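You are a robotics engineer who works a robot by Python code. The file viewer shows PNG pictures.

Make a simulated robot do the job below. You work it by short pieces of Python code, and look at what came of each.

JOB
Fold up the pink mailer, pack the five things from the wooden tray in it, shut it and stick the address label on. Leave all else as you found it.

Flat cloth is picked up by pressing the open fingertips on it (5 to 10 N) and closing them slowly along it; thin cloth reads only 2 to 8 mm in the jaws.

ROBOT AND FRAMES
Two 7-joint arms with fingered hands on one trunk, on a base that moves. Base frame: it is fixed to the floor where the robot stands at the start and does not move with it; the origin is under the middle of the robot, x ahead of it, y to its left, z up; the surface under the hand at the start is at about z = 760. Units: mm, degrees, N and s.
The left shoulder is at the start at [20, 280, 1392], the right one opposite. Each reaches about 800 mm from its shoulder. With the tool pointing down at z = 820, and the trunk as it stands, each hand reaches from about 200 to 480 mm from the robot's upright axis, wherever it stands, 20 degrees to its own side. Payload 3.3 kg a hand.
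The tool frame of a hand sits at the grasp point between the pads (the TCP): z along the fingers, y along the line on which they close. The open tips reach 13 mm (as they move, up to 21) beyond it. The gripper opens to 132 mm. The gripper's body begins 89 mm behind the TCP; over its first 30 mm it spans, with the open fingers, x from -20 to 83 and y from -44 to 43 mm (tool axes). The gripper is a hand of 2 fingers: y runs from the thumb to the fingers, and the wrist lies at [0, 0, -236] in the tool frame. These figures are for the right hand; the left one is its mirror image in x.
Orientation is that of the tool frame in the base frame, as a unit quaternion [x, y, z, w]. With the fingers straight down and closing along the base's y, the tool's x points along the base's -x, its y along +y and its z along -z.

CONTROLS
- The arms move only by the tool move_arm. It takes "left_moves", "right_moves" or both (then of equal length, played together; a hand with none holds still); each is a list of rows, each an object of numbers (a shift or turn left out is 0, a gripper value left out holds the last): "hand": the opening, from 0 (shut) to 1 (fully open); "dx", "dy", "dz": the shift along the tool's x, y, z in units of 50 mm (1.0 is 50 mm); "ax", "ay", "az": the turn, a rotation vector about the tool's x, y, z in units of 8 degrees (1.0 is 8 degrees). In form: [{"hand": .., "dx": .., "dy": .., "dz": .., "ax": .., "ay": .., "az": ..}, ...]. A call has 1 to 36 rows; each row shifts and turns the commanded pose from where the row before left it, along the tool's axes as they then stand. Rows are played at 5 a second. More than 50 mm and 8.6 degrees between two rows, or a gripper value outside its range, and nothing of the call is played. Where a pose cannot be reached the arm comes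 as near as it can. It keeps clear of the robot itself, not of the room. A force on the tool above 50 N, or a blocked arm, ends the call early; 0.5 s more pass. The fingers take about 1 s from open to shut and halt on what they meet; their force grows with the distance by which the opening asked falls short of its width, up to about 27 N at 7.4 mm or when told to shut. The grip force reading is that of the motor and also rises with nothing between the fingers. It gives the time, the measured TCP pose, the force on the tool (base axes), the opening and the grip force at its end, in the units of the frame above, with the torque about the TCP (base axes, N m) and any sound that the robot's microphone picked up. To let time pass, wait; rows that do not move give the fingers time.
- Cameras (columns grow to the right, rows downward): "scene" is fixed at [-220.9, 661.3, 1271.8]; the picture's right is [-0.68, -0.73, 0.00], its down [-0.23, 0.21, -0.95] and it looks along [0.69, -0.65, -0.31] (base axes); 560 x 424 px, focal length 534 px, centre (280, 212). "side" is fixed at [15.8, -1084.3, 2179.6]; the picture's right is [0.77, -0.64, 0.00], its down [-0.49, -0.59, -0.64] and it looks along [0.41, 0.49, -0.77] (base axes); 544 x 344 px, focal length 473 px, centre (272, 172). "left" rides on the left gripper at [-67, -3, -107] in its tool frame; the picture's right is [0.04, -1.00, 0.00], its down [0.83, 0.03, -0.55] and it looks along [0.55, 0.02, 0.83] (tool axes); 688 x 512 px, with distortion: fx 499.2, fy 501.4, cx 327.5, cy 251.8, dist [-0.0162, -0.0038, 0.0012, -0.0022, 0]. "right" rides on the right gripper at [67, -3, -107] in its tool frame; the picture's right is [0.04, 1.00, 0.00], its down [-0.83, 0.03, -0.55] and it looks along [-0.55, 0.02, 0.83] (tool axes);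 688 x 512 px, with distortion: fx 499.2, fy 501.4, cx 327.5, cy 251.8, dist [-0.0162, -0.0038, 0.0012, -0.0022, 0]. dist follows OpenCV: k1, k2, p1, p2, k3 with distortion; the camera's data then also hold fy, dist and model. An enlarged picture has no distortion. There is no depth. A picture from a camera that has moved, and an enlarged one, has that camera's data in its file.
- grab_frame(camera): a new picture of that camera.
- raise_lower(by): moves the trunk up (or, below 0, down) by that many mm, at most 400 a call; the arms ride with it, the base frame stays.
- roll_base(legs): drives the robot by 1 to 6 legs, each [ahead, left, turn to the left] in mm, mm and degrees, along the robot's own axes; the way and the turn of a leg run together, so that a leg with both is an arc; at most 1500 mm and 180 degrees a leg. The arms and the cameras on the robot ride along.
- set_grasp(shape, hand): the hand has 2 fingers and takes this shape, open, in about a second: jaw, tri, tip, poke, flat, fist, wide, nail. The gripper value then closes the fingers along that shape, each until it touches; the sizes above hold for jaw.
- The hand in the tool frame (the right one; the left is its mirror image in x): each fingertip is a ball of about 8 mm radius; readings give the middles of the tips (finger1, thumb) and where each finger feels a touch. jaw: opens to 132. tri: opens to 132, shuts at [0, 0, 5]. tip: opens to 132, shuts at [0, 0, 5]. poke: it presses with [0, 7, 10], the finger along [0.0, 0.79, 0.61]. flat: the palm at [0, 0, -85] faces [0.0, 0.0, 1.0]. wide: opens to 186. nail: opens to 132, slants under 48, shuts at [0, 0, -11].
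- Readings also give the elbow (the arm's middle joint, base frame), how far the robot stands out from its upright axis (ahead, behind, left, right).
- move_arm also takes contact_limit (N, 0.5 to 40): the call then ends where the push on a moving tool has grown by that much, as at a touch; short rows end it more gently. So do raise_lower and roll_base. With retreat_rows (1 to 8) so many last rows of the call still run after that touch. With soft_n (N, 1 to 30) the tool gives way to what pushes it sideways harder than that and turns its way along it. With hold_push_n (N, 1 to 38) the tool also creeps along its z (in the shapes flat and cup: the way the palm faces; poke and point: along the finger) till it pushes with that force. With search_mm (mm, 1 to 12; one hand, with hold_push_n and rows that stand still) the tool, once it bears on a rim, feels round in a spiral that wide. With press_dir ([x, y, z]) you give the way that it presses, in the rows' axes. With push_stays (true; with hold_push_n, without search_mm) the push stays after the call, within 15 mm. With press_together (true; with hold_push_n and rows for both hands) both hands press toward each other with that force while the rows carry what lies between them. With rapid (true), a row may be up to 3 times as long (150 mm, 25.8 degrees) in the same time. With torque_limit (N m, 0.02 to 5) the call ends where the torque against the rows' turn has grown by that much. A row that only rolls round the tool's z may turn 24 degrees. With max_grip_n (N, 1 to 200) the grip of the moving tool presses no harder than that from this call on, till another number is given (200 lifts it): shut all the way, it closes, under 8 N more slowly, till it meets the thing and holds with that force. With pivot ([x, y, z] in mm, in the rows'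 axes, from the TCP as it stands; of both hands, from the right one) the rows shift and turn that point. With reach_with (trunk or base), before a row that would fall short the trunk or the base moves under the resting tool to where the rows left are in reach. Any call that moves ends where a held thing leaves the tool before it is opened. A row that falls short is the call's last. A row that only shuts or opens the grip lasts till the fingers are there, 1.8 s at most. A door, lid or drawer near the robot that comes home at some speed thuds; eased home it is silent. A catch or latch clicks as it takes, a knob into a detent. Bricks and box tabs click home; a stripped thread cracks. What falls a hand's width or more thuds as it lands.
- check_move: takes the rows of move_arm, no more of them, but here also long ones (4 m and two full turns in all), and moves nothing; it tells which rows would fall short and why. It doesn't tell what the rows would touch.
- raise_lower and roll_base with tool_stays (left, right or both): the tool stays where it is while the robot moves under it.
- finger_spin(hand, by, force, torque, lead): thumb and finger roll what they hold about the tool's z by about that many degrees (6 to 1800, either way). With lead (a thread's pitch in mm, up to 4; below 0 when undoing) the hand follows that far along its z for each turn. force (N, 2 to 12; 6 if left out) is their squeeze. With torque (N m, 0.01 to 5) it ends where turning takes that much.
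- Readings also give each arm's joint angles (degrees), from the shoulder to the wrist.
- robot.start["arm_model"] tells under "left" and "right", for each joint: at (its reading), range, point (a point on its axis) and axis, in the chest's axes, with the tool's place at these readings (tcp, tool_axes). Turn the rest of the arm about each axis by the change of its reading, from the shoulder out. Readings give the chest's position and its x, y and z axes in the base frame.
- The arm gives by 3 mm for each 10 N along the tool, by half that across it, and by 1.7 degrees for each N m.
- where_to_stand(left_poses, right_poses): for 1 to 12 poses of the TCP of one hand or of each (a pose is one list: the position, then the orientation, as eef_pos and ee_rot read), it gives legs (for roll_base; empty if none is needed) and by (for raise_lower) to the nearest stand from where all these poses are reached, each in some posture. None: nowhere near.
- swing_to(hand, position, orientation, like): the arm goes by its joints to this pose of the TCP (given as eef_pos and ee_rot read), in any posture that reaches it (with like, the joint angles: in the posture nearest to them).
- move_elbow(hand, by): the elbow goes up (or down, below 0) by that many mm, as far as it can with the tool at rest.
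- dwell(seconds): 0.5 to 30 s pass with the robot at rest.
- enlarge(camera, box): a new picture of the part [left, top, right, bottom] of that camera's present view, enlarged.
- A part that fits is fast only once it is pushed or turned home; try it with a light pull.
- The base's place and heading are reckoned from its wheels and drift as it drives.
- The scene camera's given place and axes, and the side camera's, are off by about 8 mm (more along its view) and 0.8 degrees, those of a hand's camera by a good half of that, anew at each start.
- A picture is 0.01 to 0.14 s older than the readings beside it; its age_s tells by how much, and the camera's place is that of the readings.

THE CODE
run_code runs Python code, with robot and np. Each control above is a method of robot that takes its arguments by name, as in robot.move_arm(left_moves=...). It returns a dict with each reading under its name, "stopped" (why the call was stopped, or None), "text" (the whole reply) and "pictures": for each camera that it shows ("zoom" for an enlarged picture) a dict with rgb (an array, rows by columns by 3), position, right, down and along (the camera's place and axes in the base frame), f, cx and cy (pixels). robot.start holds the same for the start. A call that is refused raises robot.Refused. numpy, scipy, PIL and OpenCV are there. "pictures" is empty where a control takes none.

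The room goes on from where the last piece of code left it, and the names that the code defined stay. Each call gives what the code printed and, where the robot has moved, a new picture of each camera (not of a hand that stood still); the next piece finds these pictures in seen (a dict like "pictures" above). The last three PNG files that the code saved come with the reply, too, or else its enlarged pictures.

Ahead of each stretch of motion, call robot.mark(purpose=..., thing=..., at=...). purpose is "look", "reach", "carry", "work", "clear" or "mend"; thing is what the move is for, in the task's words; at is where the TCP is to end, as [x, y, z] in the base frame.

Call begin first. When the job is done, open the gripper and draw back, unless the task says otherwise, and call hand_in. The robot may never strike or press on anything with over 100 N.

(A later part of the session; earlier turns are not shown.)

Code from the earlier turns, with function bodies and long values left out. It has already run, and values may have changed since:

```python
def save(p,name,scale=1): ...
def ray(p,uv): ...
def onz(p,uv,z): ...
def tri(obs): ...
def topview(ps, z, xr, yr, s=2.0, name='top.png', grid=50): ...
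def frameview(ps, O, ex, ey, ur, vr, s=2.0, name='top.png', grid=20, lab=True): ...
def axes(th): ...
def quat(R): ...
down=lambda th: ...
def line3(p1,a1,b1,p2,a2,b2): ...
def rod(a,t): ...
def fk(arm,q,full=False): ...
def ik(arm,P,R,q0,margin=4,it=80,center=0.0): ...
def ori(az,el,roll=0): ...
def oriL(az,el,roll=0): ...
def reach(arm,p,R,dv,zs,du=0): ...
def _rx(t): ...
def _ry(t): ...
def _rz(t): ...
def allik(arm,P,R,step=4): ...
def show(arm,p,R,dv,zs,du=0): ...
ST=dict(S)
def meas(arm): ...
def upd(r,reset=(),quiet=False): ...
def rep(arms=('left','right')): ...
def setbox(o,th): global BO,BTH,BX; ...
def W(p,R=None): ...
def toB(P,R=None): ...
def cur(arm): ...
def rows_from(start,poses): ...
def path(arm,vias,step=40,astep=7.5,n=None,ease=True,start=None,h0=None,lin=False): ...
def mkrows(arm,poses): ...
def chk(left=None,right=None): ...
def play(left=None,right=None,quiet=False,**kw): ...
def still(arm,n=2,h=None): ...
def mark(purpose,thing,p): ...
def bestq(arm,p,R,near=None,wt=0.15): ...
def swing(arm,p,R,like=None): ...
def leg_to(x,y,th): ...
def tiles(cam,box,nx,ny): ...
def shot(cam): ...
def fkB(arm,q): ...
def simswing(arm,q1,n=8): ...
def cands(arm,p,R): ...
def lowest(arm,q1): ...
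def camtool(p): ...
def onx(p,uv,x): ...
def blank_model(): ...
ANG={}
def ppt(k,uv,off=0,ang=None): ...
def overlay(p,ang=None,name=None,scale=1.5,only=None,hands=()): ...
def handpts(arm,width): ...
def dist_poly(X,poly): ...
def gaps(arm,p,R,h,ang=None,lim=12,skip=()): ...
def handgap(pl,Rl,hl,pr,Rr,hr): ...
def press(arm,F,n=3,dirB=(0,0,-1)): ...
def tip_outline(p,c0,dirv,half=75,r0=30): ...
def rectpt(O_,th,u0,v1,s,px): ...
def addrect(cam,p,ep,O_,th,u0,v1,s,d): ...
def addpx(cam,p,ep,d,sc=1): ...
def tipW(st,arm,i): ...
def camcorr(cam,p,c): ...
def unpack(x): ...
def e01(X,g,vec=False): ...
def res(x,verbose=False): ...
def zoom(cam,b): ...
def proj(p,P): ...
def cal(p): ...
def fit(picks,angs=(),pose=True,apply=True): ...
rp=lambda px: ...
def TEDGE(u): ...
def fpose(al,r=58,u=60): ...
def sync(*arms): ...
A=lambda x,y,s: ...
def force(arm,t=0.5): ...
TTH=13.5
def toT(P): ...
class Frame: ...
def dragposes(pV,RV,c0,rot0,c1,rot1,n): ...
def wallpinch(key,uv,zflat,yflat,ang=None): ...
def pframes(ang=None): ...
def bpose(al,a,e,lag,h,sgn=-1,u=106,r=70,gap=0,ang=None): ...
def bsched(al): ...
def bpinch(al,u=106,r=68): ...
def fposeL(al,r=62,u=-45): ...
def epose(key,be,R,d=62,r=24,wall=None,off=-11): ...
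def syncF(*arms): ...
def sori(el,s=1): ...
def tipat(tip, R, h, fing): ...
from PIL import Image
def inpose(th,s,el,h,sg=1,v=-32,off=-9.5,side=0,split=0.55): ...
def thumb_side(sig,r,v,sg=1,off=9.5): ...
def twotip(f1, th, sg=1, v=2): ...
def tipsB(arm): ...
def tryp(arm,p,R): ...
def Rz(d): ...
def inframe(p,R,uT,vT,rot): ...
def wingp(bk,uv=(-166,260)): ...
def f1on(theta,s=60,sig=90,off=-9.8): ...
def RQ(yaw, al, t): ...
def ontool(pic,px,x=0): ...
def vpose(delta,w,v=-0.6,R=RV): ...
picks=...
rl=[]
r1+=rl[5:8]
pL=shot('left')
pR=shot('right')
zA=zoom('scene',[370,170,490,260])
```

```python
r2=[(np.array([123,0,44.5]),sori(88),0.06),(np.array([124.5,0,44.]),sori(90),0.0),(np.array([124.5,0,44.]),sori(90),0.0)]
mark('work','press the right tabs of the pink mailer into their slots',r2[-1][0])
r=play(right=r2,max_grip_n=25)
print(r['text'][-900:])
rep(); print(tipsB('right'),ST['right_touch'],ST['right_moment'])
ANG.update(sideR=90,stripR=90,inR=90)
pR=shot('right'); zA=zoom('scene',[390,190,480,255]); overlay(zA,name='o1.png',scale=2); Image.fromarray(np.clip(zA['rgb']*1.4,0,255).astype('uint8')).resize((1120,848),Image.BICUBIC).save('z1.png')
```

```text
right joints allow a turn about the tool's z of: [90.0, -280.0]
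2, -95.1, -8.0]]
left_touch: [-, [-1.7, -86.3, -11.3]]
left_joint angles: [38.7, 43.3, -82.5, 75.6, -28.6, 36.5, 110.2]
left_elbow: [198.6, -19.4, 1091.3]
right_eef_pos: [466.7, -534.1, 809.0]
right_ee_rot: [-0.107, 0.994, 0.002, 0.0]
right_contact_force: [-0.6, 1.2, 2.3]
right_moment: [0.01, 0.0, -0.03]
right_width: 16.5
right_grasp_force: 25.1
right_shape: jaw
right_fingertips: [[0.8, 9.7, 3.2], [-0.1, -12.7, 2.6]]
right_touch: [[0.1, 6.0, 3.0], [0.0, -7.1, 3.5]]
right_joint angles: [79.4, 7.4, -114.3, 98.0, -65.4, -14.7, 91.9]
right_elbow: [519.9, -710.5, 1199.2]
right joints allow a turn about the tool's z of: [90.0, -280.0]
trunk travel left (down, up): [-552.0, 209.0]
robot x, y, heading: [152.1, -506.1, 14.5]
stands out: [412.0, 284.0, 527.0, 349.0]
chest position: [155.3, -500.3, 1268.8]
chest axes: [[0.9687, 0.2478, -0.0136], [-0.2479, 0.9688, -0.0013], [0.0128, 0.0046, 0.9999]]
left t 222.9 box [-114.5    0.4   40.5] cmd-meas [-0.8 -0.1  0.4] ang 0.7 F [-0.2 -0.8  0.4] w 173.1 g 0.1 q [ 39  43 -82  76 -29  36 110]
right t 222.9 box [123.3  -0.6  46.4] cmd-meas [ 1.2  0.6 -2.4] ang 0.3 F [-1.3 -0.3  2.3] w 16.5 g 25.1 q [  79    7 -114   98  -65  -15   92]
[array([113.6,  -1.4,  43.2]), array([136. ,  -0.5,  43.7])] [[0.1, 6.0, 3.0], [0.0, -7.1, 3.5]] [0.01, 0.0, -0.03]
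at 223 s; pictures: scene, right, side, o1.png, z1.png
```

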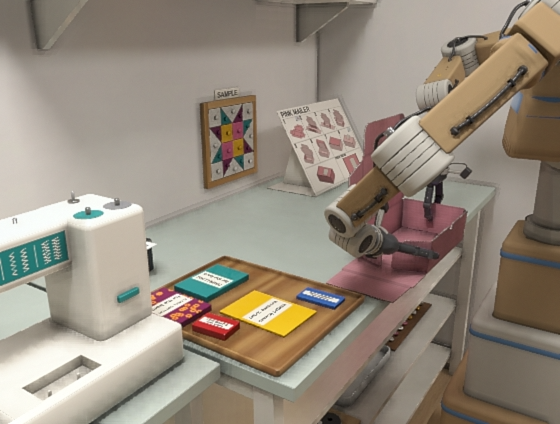

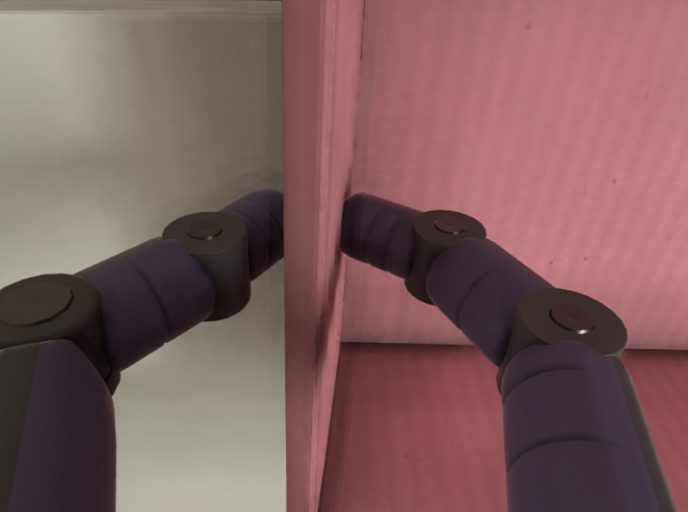

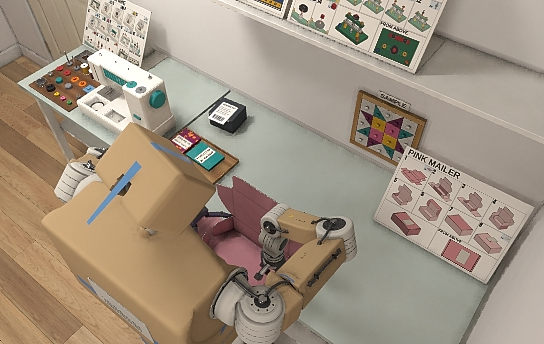

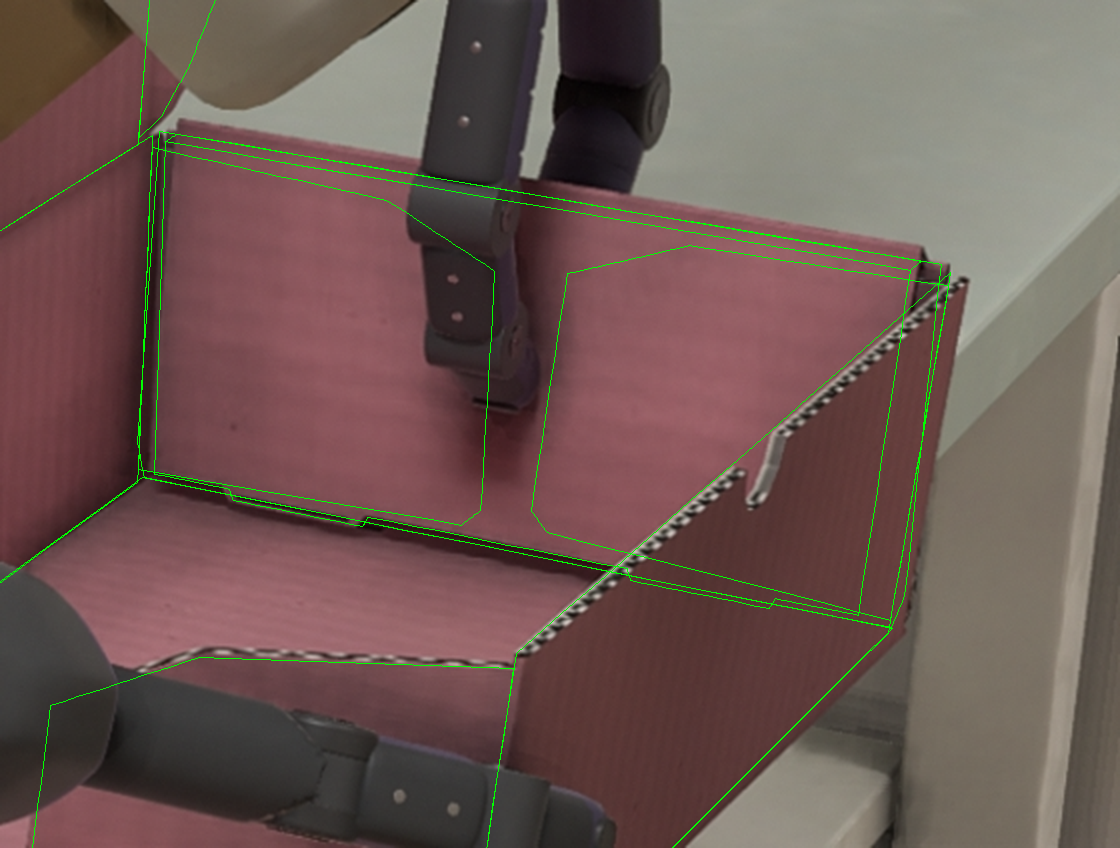

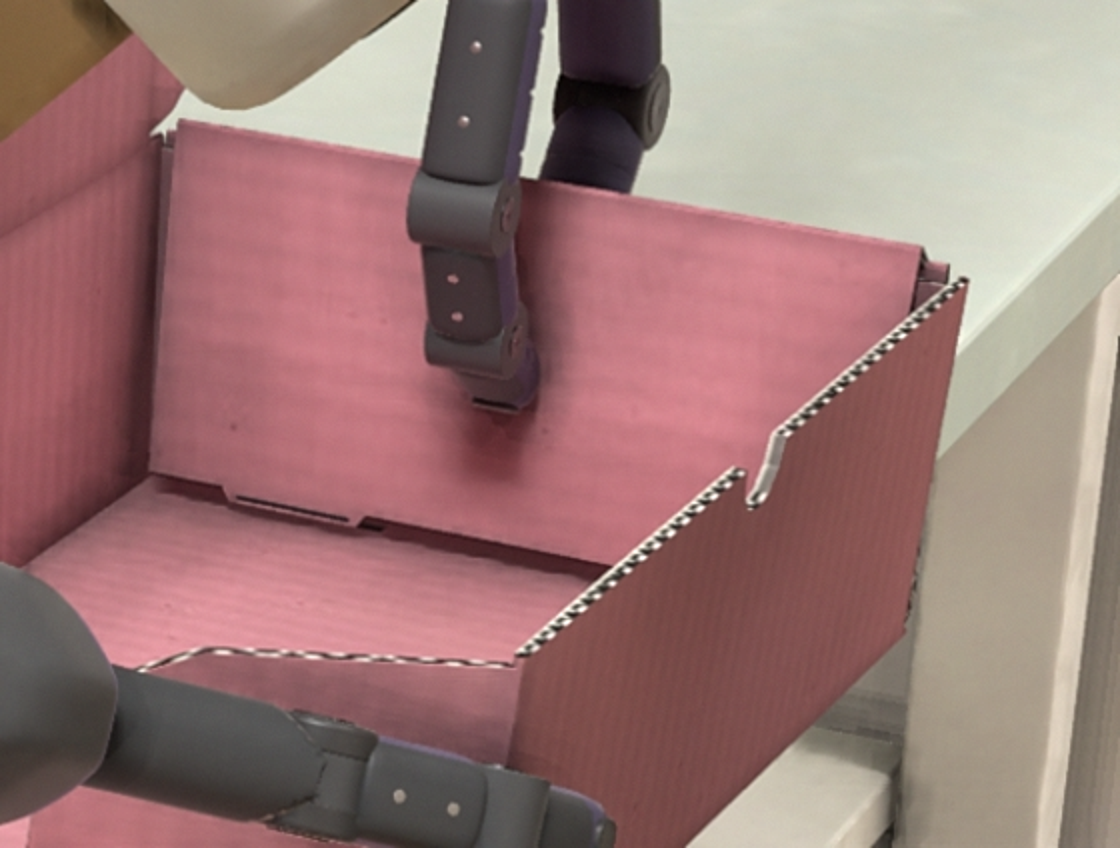

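```python
print(r['text'][:300]); print([k for k in r.keys()])
picks=[(zA,A(150,470,2),'inR',(289.1,76),-1.8),(zA,A(178,122,2),'inR',(214.2,79),-1.8),(zA,A(921,247,2),'inR',(214.2,-79),-1.8),(zA,A(948,264,2),'sideR',(207.3,-83),-1),(zA,A(228,497,2),'inR',(291.5,58),-1.8),(zA,A(353,526,2),'inR',(291.5,29),-1.8),(zA,A(385,528,2),'base',(120.5,27.5)),(zA,A(966,279,2),'front',(125.7,-159.8),-1),(zA,A(518,655,2),'front',(-125.7,-159.8),-0.5)]
fit(picks,angs=('stripR','inR','front'),pose=True,apply=False)
z1=zoom('scene',[400,222,436,246]); z2=zoom('scene',[452,200,476,218]); z3=zoom('side',[250,255,310,300])
for i,z in enumerate((z1,z2,z3)): Image.fromarray(np.clip(z['rgb']*1.4,0,255).astype('uint8')).resize((z['rgb'].shape[1]*2,z['rgb'].shape[0]*2),Image.BICUBIC).save(f'z{i}.png')
```

```text
time: 222.9
left_eef_pos: [416.7, -301.6, 803.1]
left_ee_rot: [0.524, 0.656, -0.338, 0.425]
left_contact_force: [-0.8, 0.0, 0.4]
left_moment: [-0.01, 0.0, 0.01]
left_width: 173.1
left_grasp_force: 0.1
left_shape: wide
left_fingertips: [[0.4, 93.2, -7.3], [0.2, -95.1, -8.0]]
left_touch: [-, [-1.7, -8
['stopped', 'text', 'time', 'left_eef_pos', 'left_ee_rot', 'left_contact_force', 'left_moment', 'left_width', 'left_grasp_force', 'left_shape', 'left_fingertips', 'left_touch', 'left_joint angles', 'left_elbow', 'right_eef_pos', 'right_ee_rot', 'right_contact_force', 'right_moment', 'right_width', 'right_grasp_force', 'right_shape', 'right_fingertips', 'right_touch', 'right_joint angles', 'right_elbow', "right joints allow a turn about the tool's z of", 'trunk travel left (down, up)', 'robot x, y, heading', 'stands out', 'chest position', 'chest axes', 'pictures']
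shift [ 1.4 -0.5 -0.6] {'stripR': 58.0, 'inR': 113.4, 'front': 86.6} res [0.7 0.5 1.3 1.1 0.7 1.  1.3 0.9 0.3]
at 223 s; pictures: z0.png, z1.png, z2.png
```

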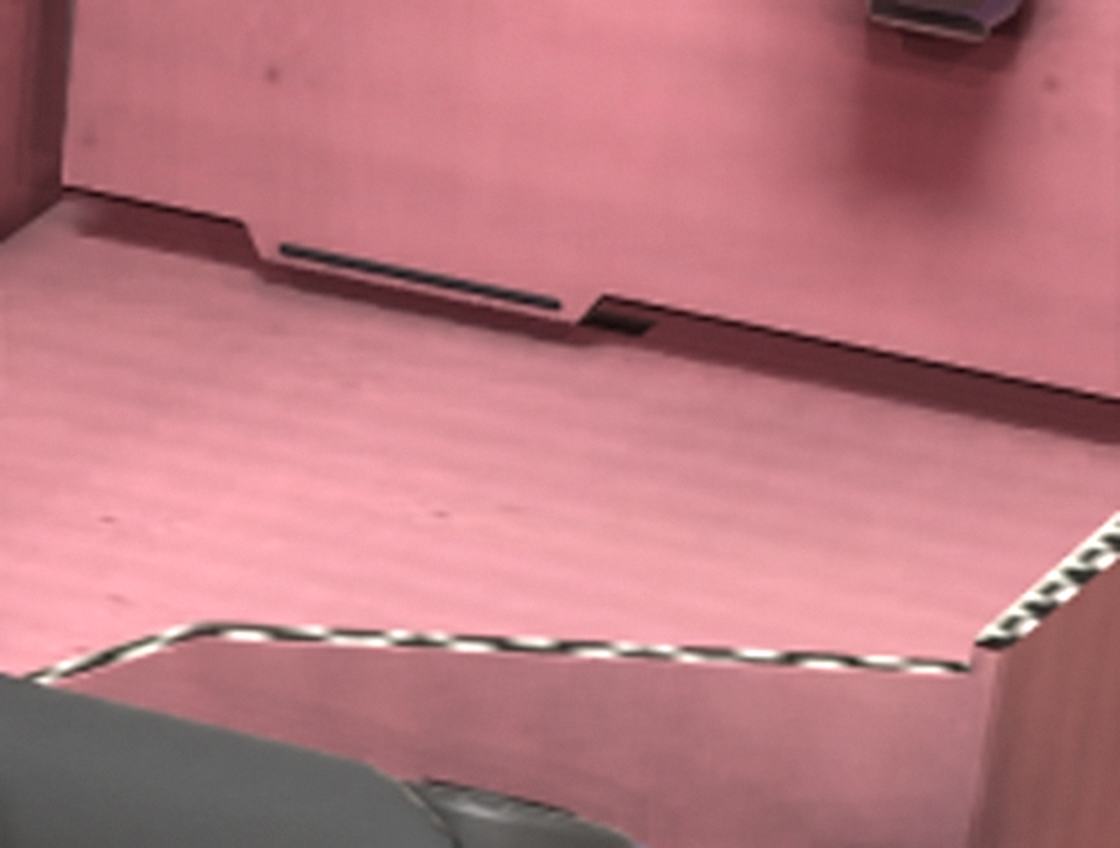

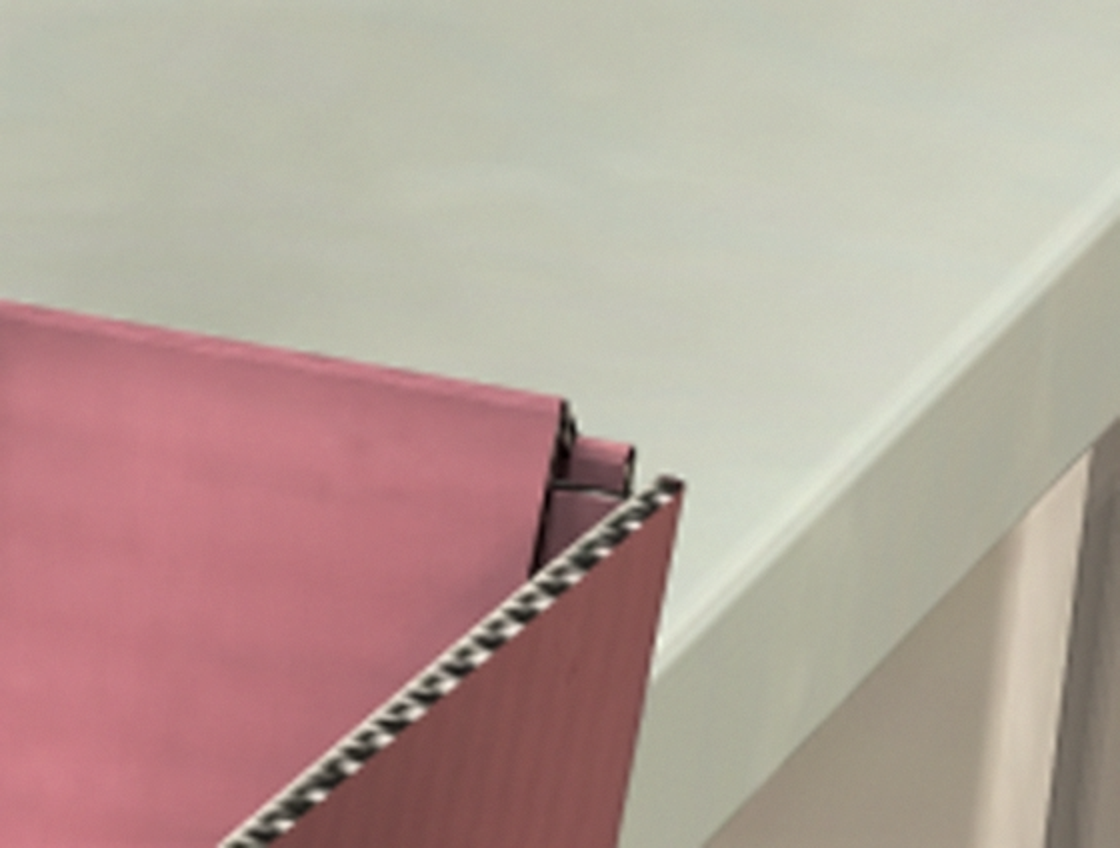

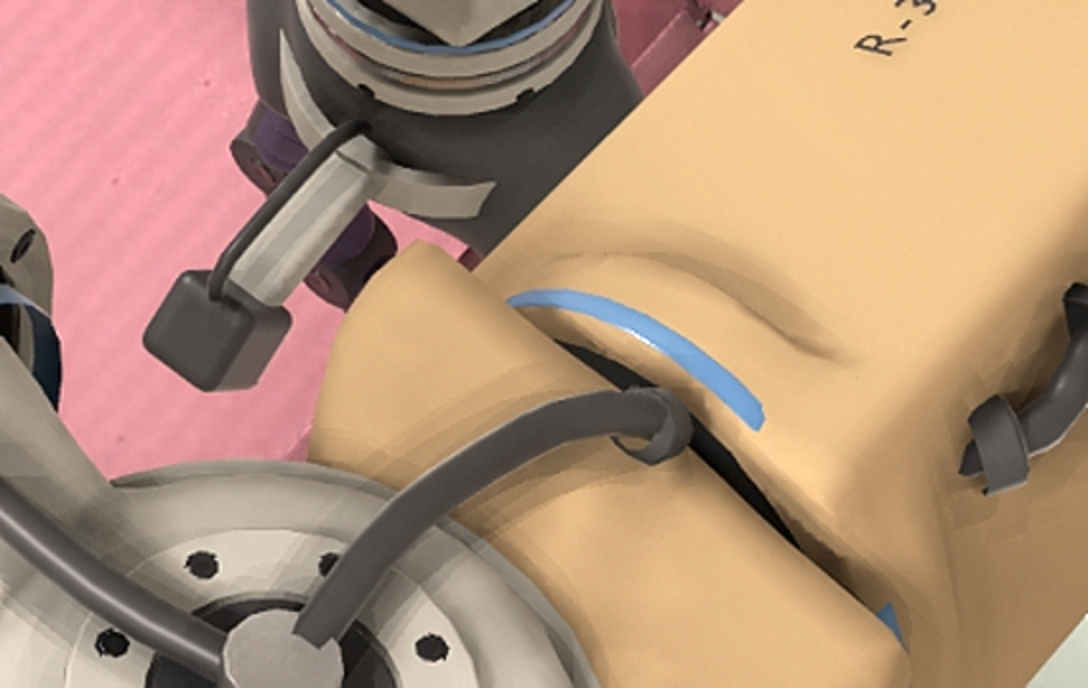

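```python
p0,R0=cur('right')[:2]; th0=p0+R0@np.array([0,-12.7,2.6]); print(th0)
r3=[]
for el,dz in [(95,0.5),(100,1.2),(104,2.0),(104,2.0)]:
    R=sori(el); r3.append((th0-np.array([0,0,dz])-R@np.array([0,-12.7,2.6]),R,0.0))
chk(right=r3)
r=play(right=r3)
print([ (k,r[k]) for k in r if k not in ST or 'sound' in k or 'heard' in k])
rep(); print(tipsB('right'),ST['right_touch'],ST['right_moment'])
zA=zoom('scene',[390,190,480,255]); Image.fromarray(np.clip(zA['rgb']*1.4,0,255).astype('uint8')).resize((1120,848),Image.BICUBIC).save('z1.png')
```

```text
[137.2  -0.   41.4]
right_moves 4 every row is in reach
right fingertips at the last pose, as now bent (base frame): [[465.0, -527.0, 798.0], [469.0, -549.0, 803.0]]
right joints allow a turn about the tool's z of: [80.0, -120.0]
[]
left t 224.1 box [-114.5    0.5   40.5] cmd-meas [-0.9 -0.2  0.4] ang 0.6 F [-1.2 -0.5  0.8] w 170.1 g 0.2 q [ 39  43 -83  76 -29  36 110]
right t 224.1 box [122.4   0.3  44.4] cmd-meas [ 1.9 -0.3 -5.5] ang 0.3 F [ 0.2  0.7 12. ] w 16.6 g 25.4 q [  79   -8 -117   82  -77   -8   95]
[array([115.2,   0.1,  41.3]), array([136.8,   0.4,  45.1])] [[1.7, 2.7, 5.7], [0.1, -9.3, 2.3]] [0.09, 0.02, -0.03]
at 224 s; pictures: scene, right, side, z1.png
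```

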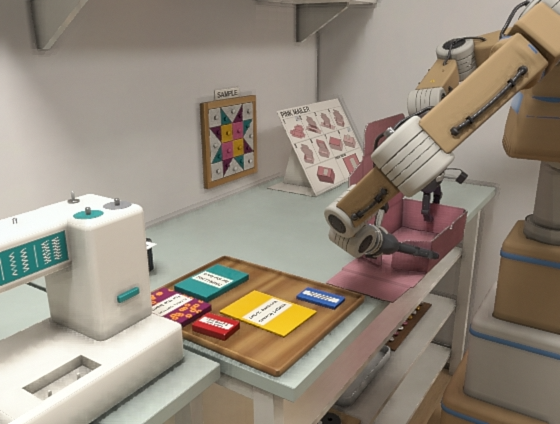

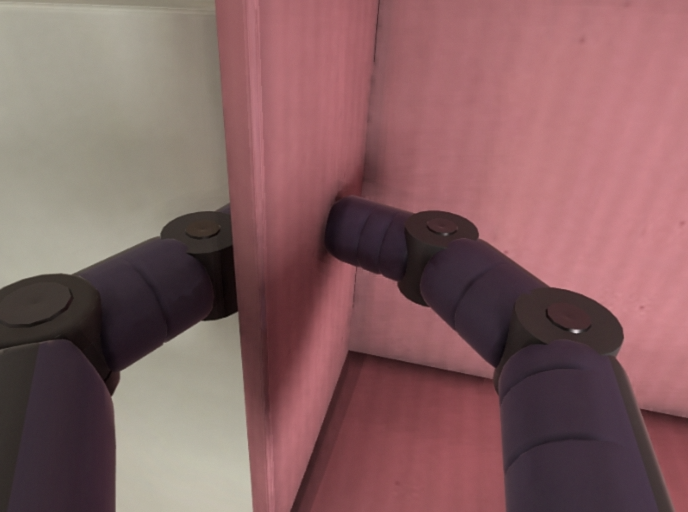

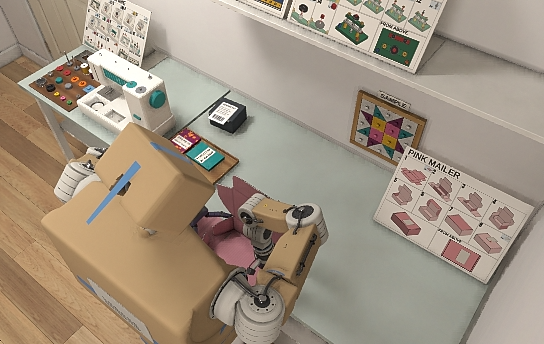

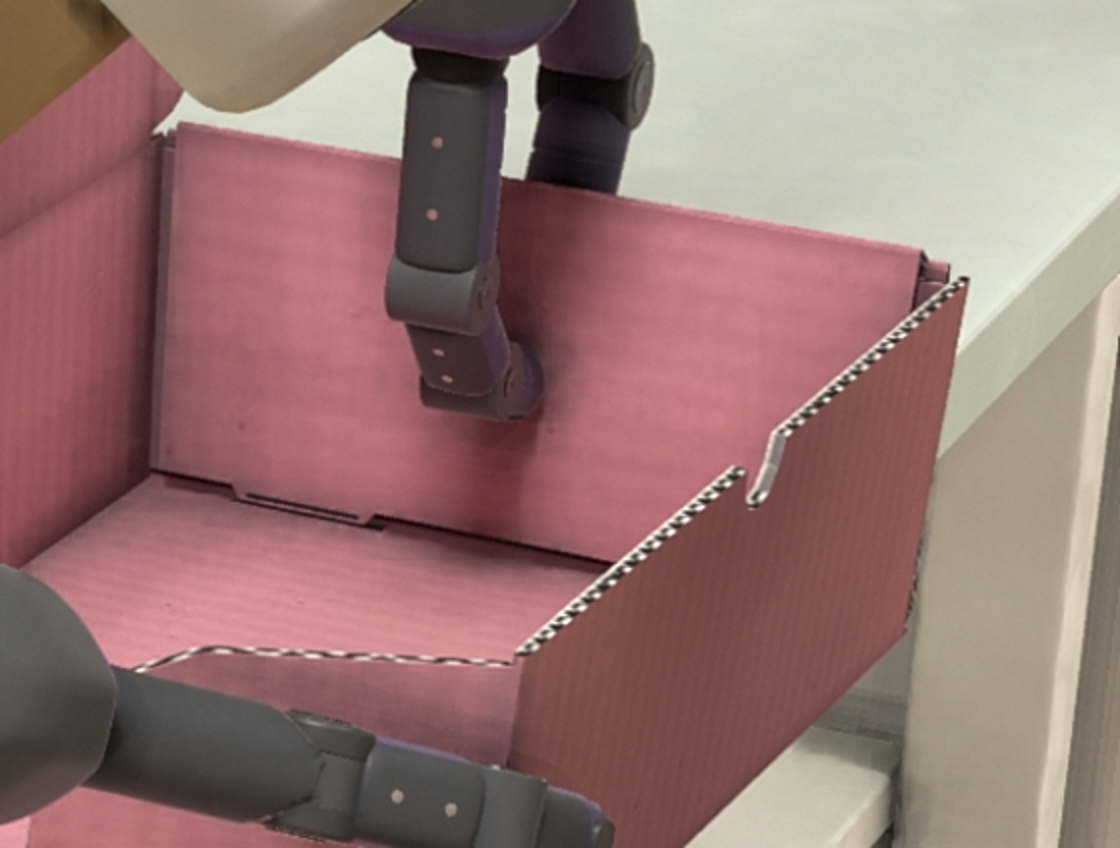

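```python
p0,R0=cur('right')[:2]
r4=[(p0-np.array([0,0,dz]),R0,0.0) for dz in (2,4,5.5,5.5)]
r=play(right=r4,max_grip_n=27)
print([ (k,r[k]) for k in r if 'sound' in k or 'heard' in k], len(r['text'].split('\n')))
rep(); print(tipsB('right'),ST['right_touch'],ST['right_moment'])
zA=zoom('scene',[390,190,480,255]); Image.fromarray(np.clip(zA['rgb']*1.4,0,255).astype('uint8')).resize((1120,848),Image.BICUBIC).save('z1.png')
z1=zoom('scene',[400,222,436,246]); Image.fromarray(np.clip(z1['rgb']*1.4,0,255).astype('uint8')).resize((1120,848),Image.BICUBIC).save('z2.png')
```

```text
right joints allow a turn about the tool's z of: [80.0, -110.0]
[] 29
left t 225.0 box [-114.7    0.3   40.6] cmd-meas [-0.7  0.1  0.3] ang 0.7 F [-0.3  0.1  0.7] w 170.1 g 0.3 q [ 39  43 -83  75 -29  37 110]
right t 225.0 box [123.4   0.1  42.1] cmd-meas [ 0.8 -0.1 -8.7] ang 0.2 F [ 2.1  0.3 19.6] w 17.4 g 27.3 q [  78   -9 -117   82  -77   -8   95]
[array([117.6,   0.5,  40.3]), array([136.3,   0.1,  44. ])] [[1.2, 2.1, 4.9], [-0.1, -7.6, 0.4]] [0.06, -0.01, -0.01]
at 225 s; pictures: scene, side, z1.png, z2.png
```

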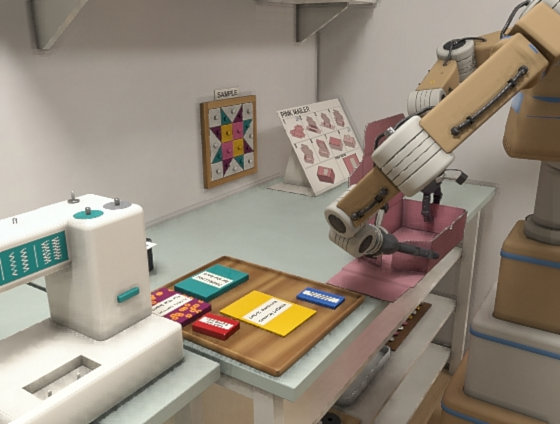

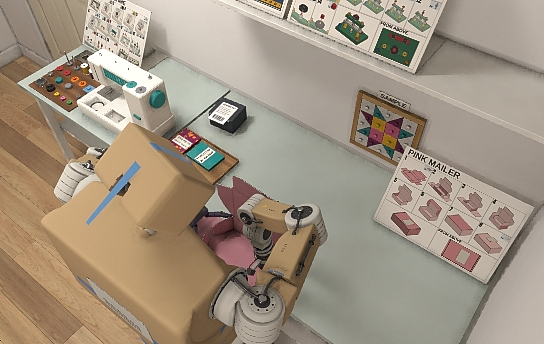

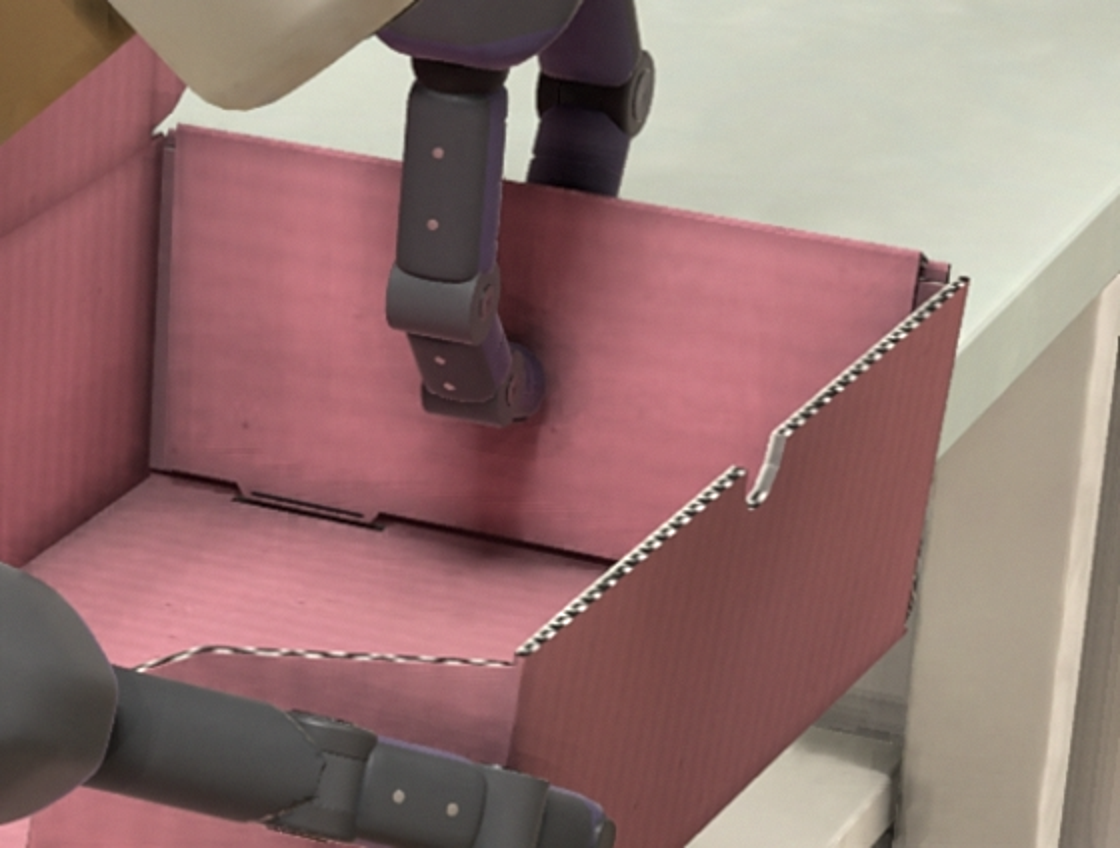

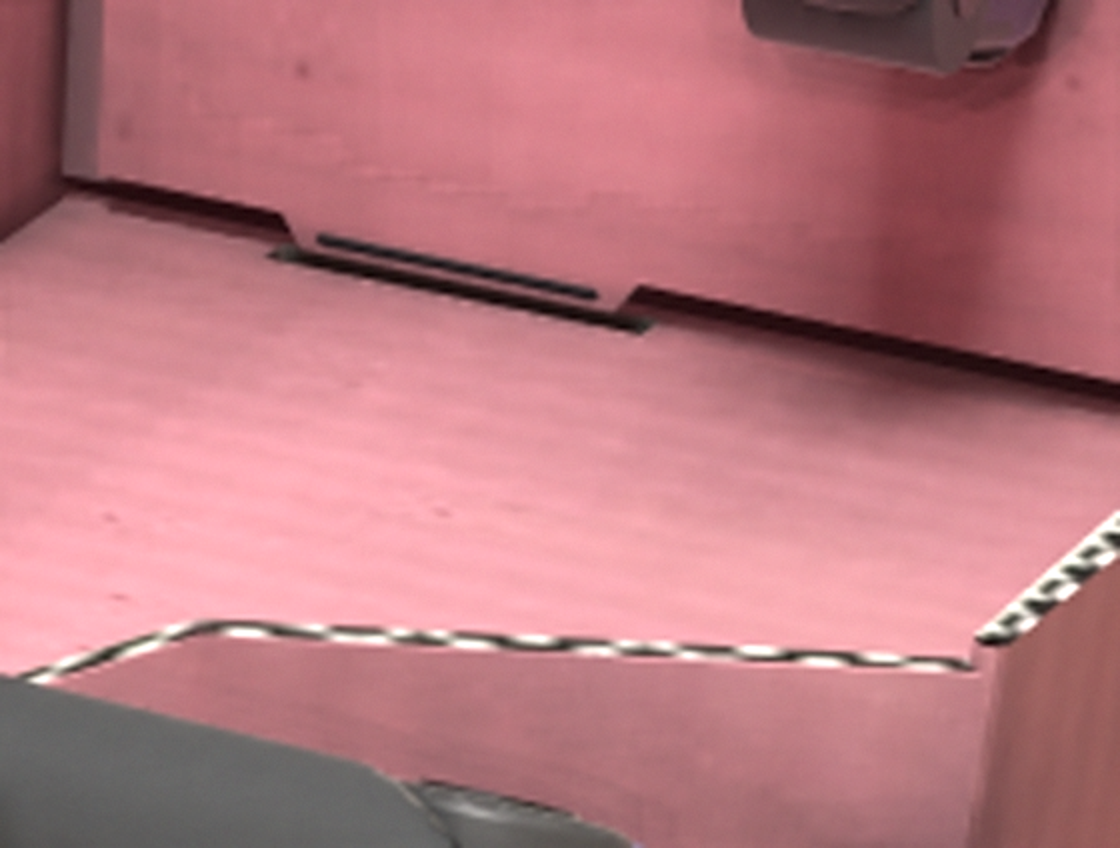

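```python
p0,R0=cur('right')[:2]
r4=[(p0-np.array([0,0,dz]),R0,0.0) for dz in (2,4,6,7,7)]
r=play(right=r4)
print([ (k,r[k]) for k in r if 'sound' in k or 'heard' in k], len(r['text'].split('\n')))
rep(); print(tipsB('right'),ST['right_touch'],ST['right_moment'])
zA=zoom('scene',[390,190,480,255]); Image.fromarray(np.clip(zA['rgb']*1.4,0,255).astype('uint8')).resize((1120,848),Image.BICUBIC).save('z1.png')
z1=zoom('scene',[400,222,436,246]); Image.fromarray(np.clip(z1['rgb']*1.4,0,255).astype('uint8')).resize((1120,848),Image.BICUBIC).save('z2.png')
```

```text
right joints allow a turn about the tool's z of: [80.0, -110.0]
[] 29
left t 226.1 box [-114.7    0.3   40.6] cmd-meas [-0.7  0.1  0.3] ang 0.7 F [-0.  -0.5  0.1] w 170.3 g 1.1 q [ 39  43 -83  75 -29  37 110]
right t 226.1 box [121.2  -0.8  38.1] cmd-meas [  3.    0.8 -11.7] ang 0.1 F [-1.1 -1.8 28. ] w 19.3 g 27.3 q [  78   -9 -118   80  -77   -8   94]
[array([116.6,   0.3,  38.6]), array([136.5,  -1. ,  38.7])] [[1.0, -0.4, 4.8], [-0.1, -9.5, 1.4]] [-0.01, 0.08, -0.04]
at 226 s; pictures: scene, right, side, z1.png, z2.png
```

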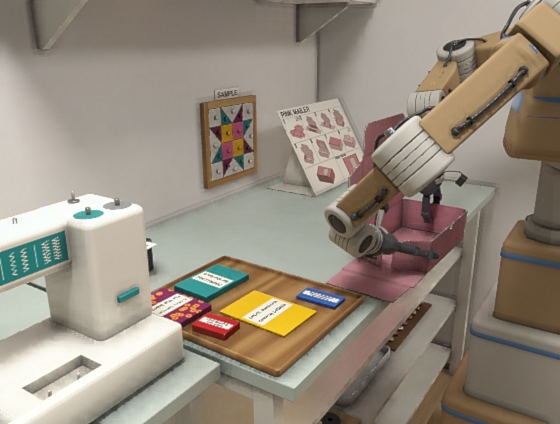

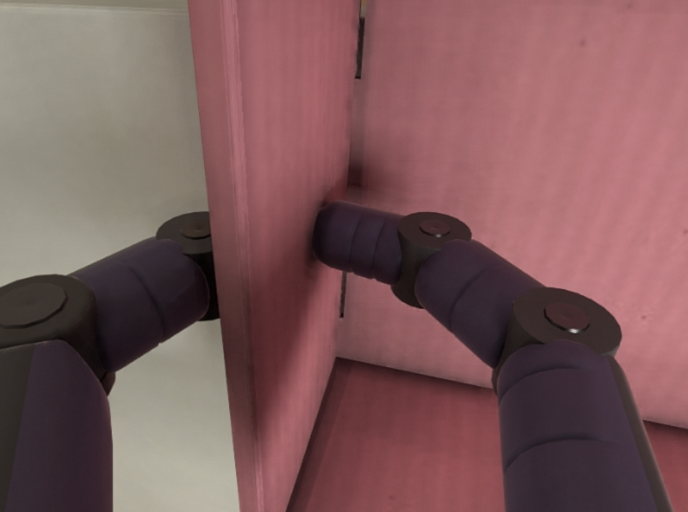

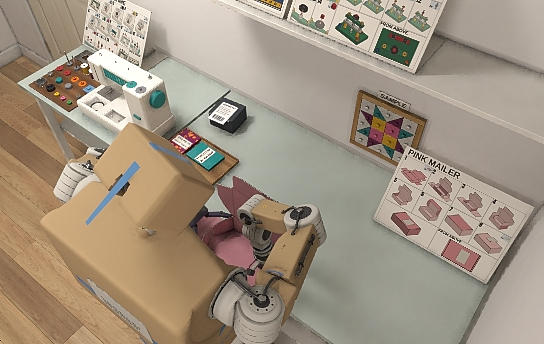

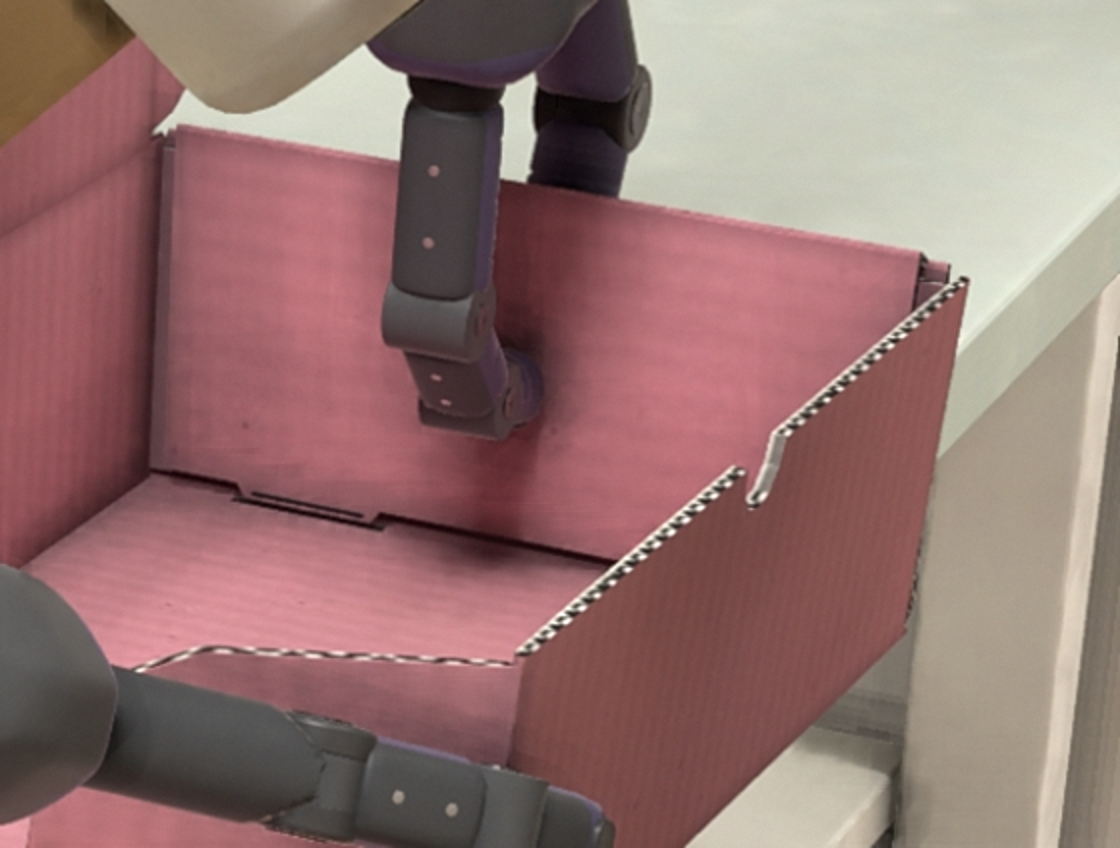

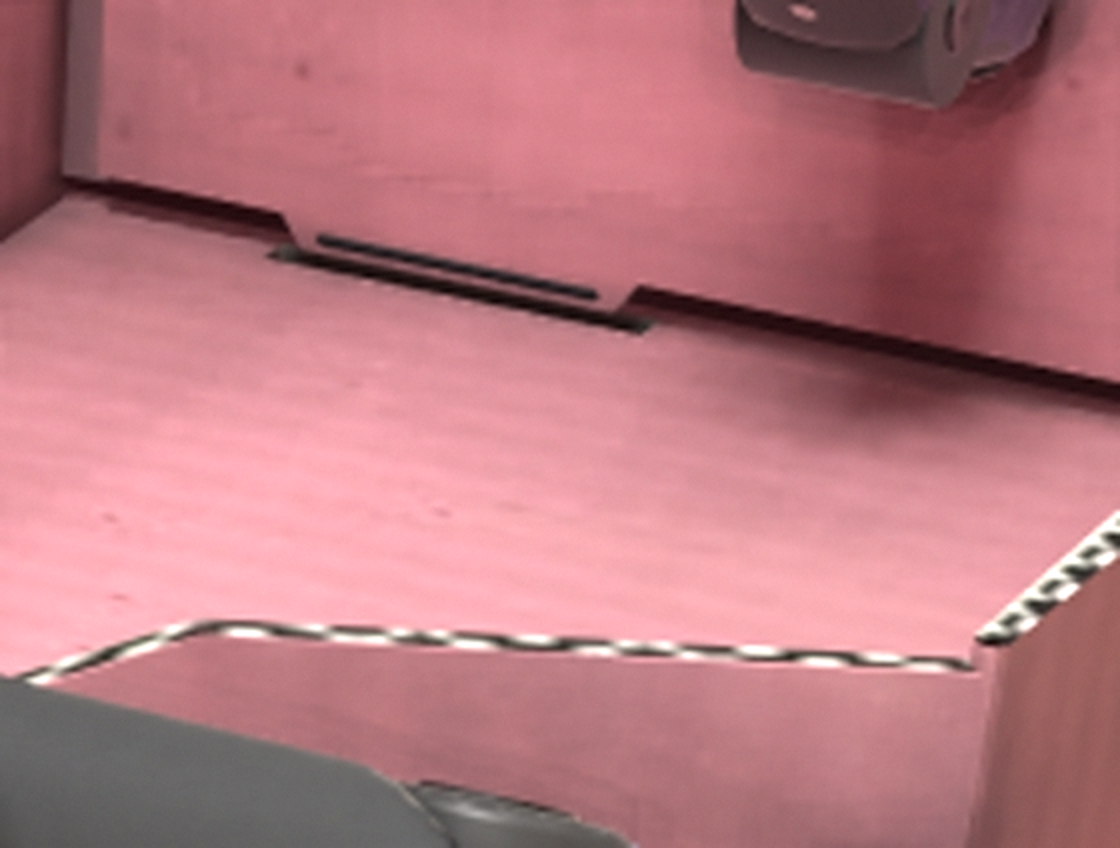

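```python
ANG.update(stripR=68,inR=113)
def tiltR(el,t,sg=1): return rod(np.array([1.,0,0]),np.radians(t))@sori(el,sg)
print(np.round(tiltR(90,30),2))
r5=[]
for el,t,v,w,h in [(102,1,0,39,0.0),(98,6,0,36,0),(95,12,-1,33,0),(92,19,-2,30,0),(90,26,-3,27,0),(90,32,-3,24,0),(90,33,-3,18,0),(90,33,-3,13,0)]:
    R=tiltR(el,t); p=np.array([124.5,v,w]); r5.append((p,R,h))
    print(el,t,gaps('right',p,R,0.08,skip=()),tryp('right',p,R))
chk(right=r5)
```

```text
[[-0.   -1.   -0.  ]
 [-0.87  0.    0.5 ]
 [-0.5   0.   -0.87]]
102 1 {'feR': (5.8, 't2.5'), 'beR': (5.3, 't2.5'), 'sideR': (1.2, 't2.5'), 'inR': (1.6, 'f2.5')} (array([  75.,   -5., -112.,   82.,  -80.,  -14.,   92.]), 4)
98 6 {'feR': (5.7, 't2.5'), 'beR': (5.0, 't2.5'), 'sideR': (1.0, 't2.5'), 'inR': (2.1, 'f2.5')} (array([  79.,   -3., -119.,   92.,  -71.,  -18.,  100.]), 13)
95 12 {'feR': (5.2, 't2.5'), 'beR': (5.0, 't2.5'), 'sideR': (0.9, 't2.5'), 'inR': (2.5, 'f2.5')} (array([  82.,   -4., -126.,  100.,  -65.,  -25.,  108.]), 19)
92 19 {'feR': (4.7, 't2.5'), 'beR': (4.9, 't2.5'), 'sideR': (0.6, 't2.5'), 'inR': (2.9, 'f2.5')} (array([ 12.,  16., -61., 109.,   2., -94., -28.]), 21)
90 26 {'feR': (4.4, 't2.5'), 'beR': (4.8, 't2.5'), 'sideR': (0.5, 't2.5'), 'inR': (3.1, 'f2.5')} (array([ 22.,  23., -78., 111.,   3., -89., -12.]), 26)
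90 32 {'base': (11.5, 'f2.5'), 'feR': (4.5, 't2.5'), 'beR': (4.6, 't2.5'), 'sideR': (0.5, 't2.5'), 'stripR': (11.3, 'palm'), 'inR': (3.1, 'f2.5')} (array([ 36.,  24., -98., 111.,   1., -88.,   8.]), 27)
90 33 {'base': (5.5, 'f2.5'), 'feR': (4.4, 't2.5'), 'beR': (4.5, 't2.5'), 'sideR': (0.5, 't2.5'), 'stripR': (4.3, 'palm'), 'inR': (3.2, 'f2.5'), 'table': (7.5, 't2.5')} (array([  38.,   23., -102.,  110.,    1.,  -87.,   12.]), 28)
90 33 {'base': (0.5, 'f2.5'), 'front': (11.2, 'cam'), 'feR': (4.4, 't2.5'), 'beR': (4.4, 't2.5'), 'sideR': (0.5, 't2.5'), 'stripR': (-0.7, 'palm'), 'inR': (-0.7, 'palm'), 'table': (2.5, 't2.5')} (array([  39.,   23., -103.,  108.,    2.,  -86.,   12.]), 29)
right_moves 8 every row is in reach
right fingertips at the last pose, as now bent (base frame): [[462.0, -533.0, 779.0], [468.0, -551.0, 775.0]]
at 226 s; pictures: scene, side
```

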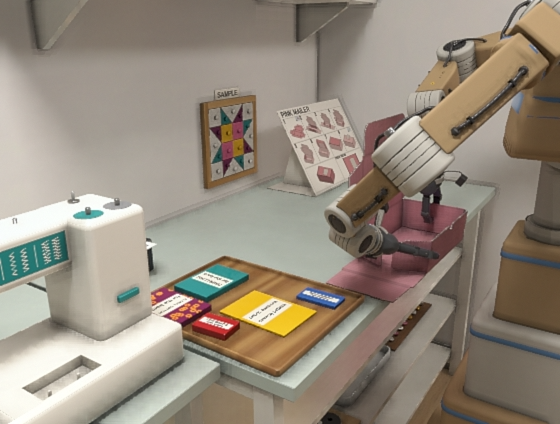

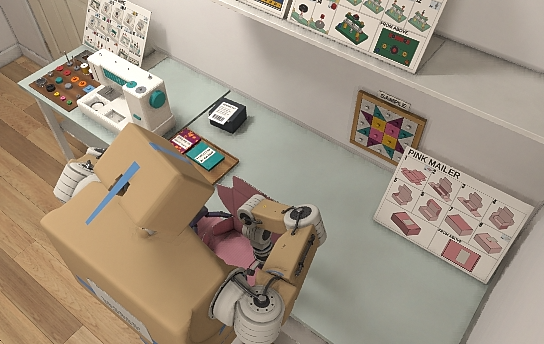

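```python
r5=[]
for el,t,v,w,h in [(102,2,0,39,0.0),(98,8,2,38,0),(95,15,4,37,0),(92,22,6,37,0),(90,29,8,36,0),(90,37,10,35,0),(90,44,10,33,0)]:
    R=tiltR(el,t); p=np.array([124.5,v,w]); r5.append((p,R,h))
    print(el,t,gaps('right',p,R,0.08,skip=('feR','beR','sideR')),tryp('right',p,R))
for w in (27,22): print(w,gaps('right',np.array([124.5,10,w]),R,0.08,skip=('feR','beR','sideR')))
chk(right=r5+[(np.array([124.5,10,18]),R,0)])
```

```text
102 2 {'inR': (1.6, 'f2.5')} (array([  15.,   -0.,  -47.,   94.,    2., -112.,  -44.]), 3)
98 8 {'inR': (2.1, 'f2.5')} (array([  82.,   -5., -123.,   94.,  -68.,  -18.,  104.]), 16)
95 15 {'inR': (2.5, 'f2.5')} (array([  12.,   10.,  -54.,  106.,   -2., -100.,  -32.]), 15)
92 22 {'inR': (2.7, 'f2.5')} (array([ 16.,  18., -65., 110.,   2., -94., -24.]), 21)
90 29 {'inR': (2.9, 'f2.5')} (array([ 26.,  24., -81., 112.,  -2., -89.,  -4.]), 26)
90 37 {'front': (10.0, 'cam'), 'inR': (2.9, 'f2.5')} (array([  44.,   22., -107.,  111.,   -3.,  -89.,   20.]), 26)
90 44 {'front': (10.9, 'cam'), 'stripR': (6.4, 'palm'), 'inR': (3.0, 'f2.5')} (array([  53.,   14., -124.,  109.,   -1.,  -93.,   36.]), 22)
27 {'front': (8.0, 'cam'), 'stripR': (0.4, 'palm'), 'inR': (0.4, 'palm')}
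22 {'base': (10.1, 'f2.5'), 'front': (6.5, 'palm'), 'stripR': (-4.5, 'palm'), 'inR': (-4.5, 'palm')}
right_moves 8 right hand would fall short: row 7 (row 7: the arm would meet the robot's body; short by 2.0 mm and 7.0 degrees; another posture of the arm reaches the last pose; with reach_with the robot looks for a place from which the rows are in reach)
right fingertips at the last pose, as now bent (base frame): [[474.0, -530.0, 784.0], [482.0, -548.0, 780.0]]
at 226 s; pictures: scene, side
```

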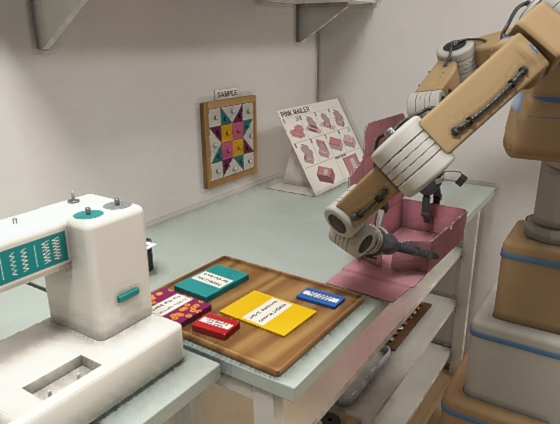

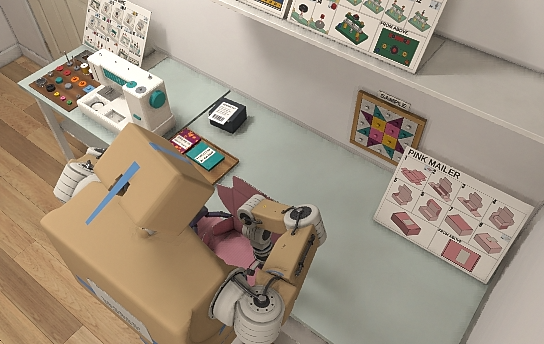

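```python
r5=[]
for el,t,v,w in [(101,2,0,38.5),(96,8,0.5,37),(92,15,1,35),(88,22,2,33),(86,29,3,31),(85,35,3.5,29),(85,39,4,26)]:
    R=tiltR(el,t); p=np.array([124.5,v,w]); r5.append((p,R,0.0))
    print(el,t,gaps('right',p,R,0.08,skip=('feR','beR','sideR')))
for w in (20,16): print(w,gaps('right',np.array([124.5,4,w]),R,0.08,skip=('feR','beR','sideR')))
chk(right=r5+[(np.array([124.5,4,18]),R,0),(np.array([124.5,4,9]),R,0)])
```

```text
101 2 {'inR': (1.7, 'f2.5')}
96 8 {'inR': (2.4, 'f2.5')}
92 15 {'inR': (2.8, 'f2.5')}
88 22 {'inR': (3.1, 'f2.5')}
86 29 {'inR': (3.3, 'f2.5')}
85 35 {'inR': (3.4, 'f2.5')}
85 39 {'stripR': (7.5, 'palm'), 'inR': (3.5, 'f2.5')}
20 {'base': (8.8, 'f2.5'), 'front': (10.8, 'palm'), 'stripR': (2.0, 'palm'), 'inR': (2.1, 'palm'), 'table': (8.9, 't2.5')}
16 {'base': (4.8, 'f2.5'), 'front': (7.7, 'palm'), 'stripR': (-1.7, 'palm'), 'inR': (-1.4, 'palm'), 'table': (4.9, 't2.5')}
right_moves 9 every row is in reach
right fingertips at the last pose, as now bent (base frame): [[468.0, -531.0, 775.0], [476.0, -549.0, 770.0]]
at 226 s; pictures: scene, side
```

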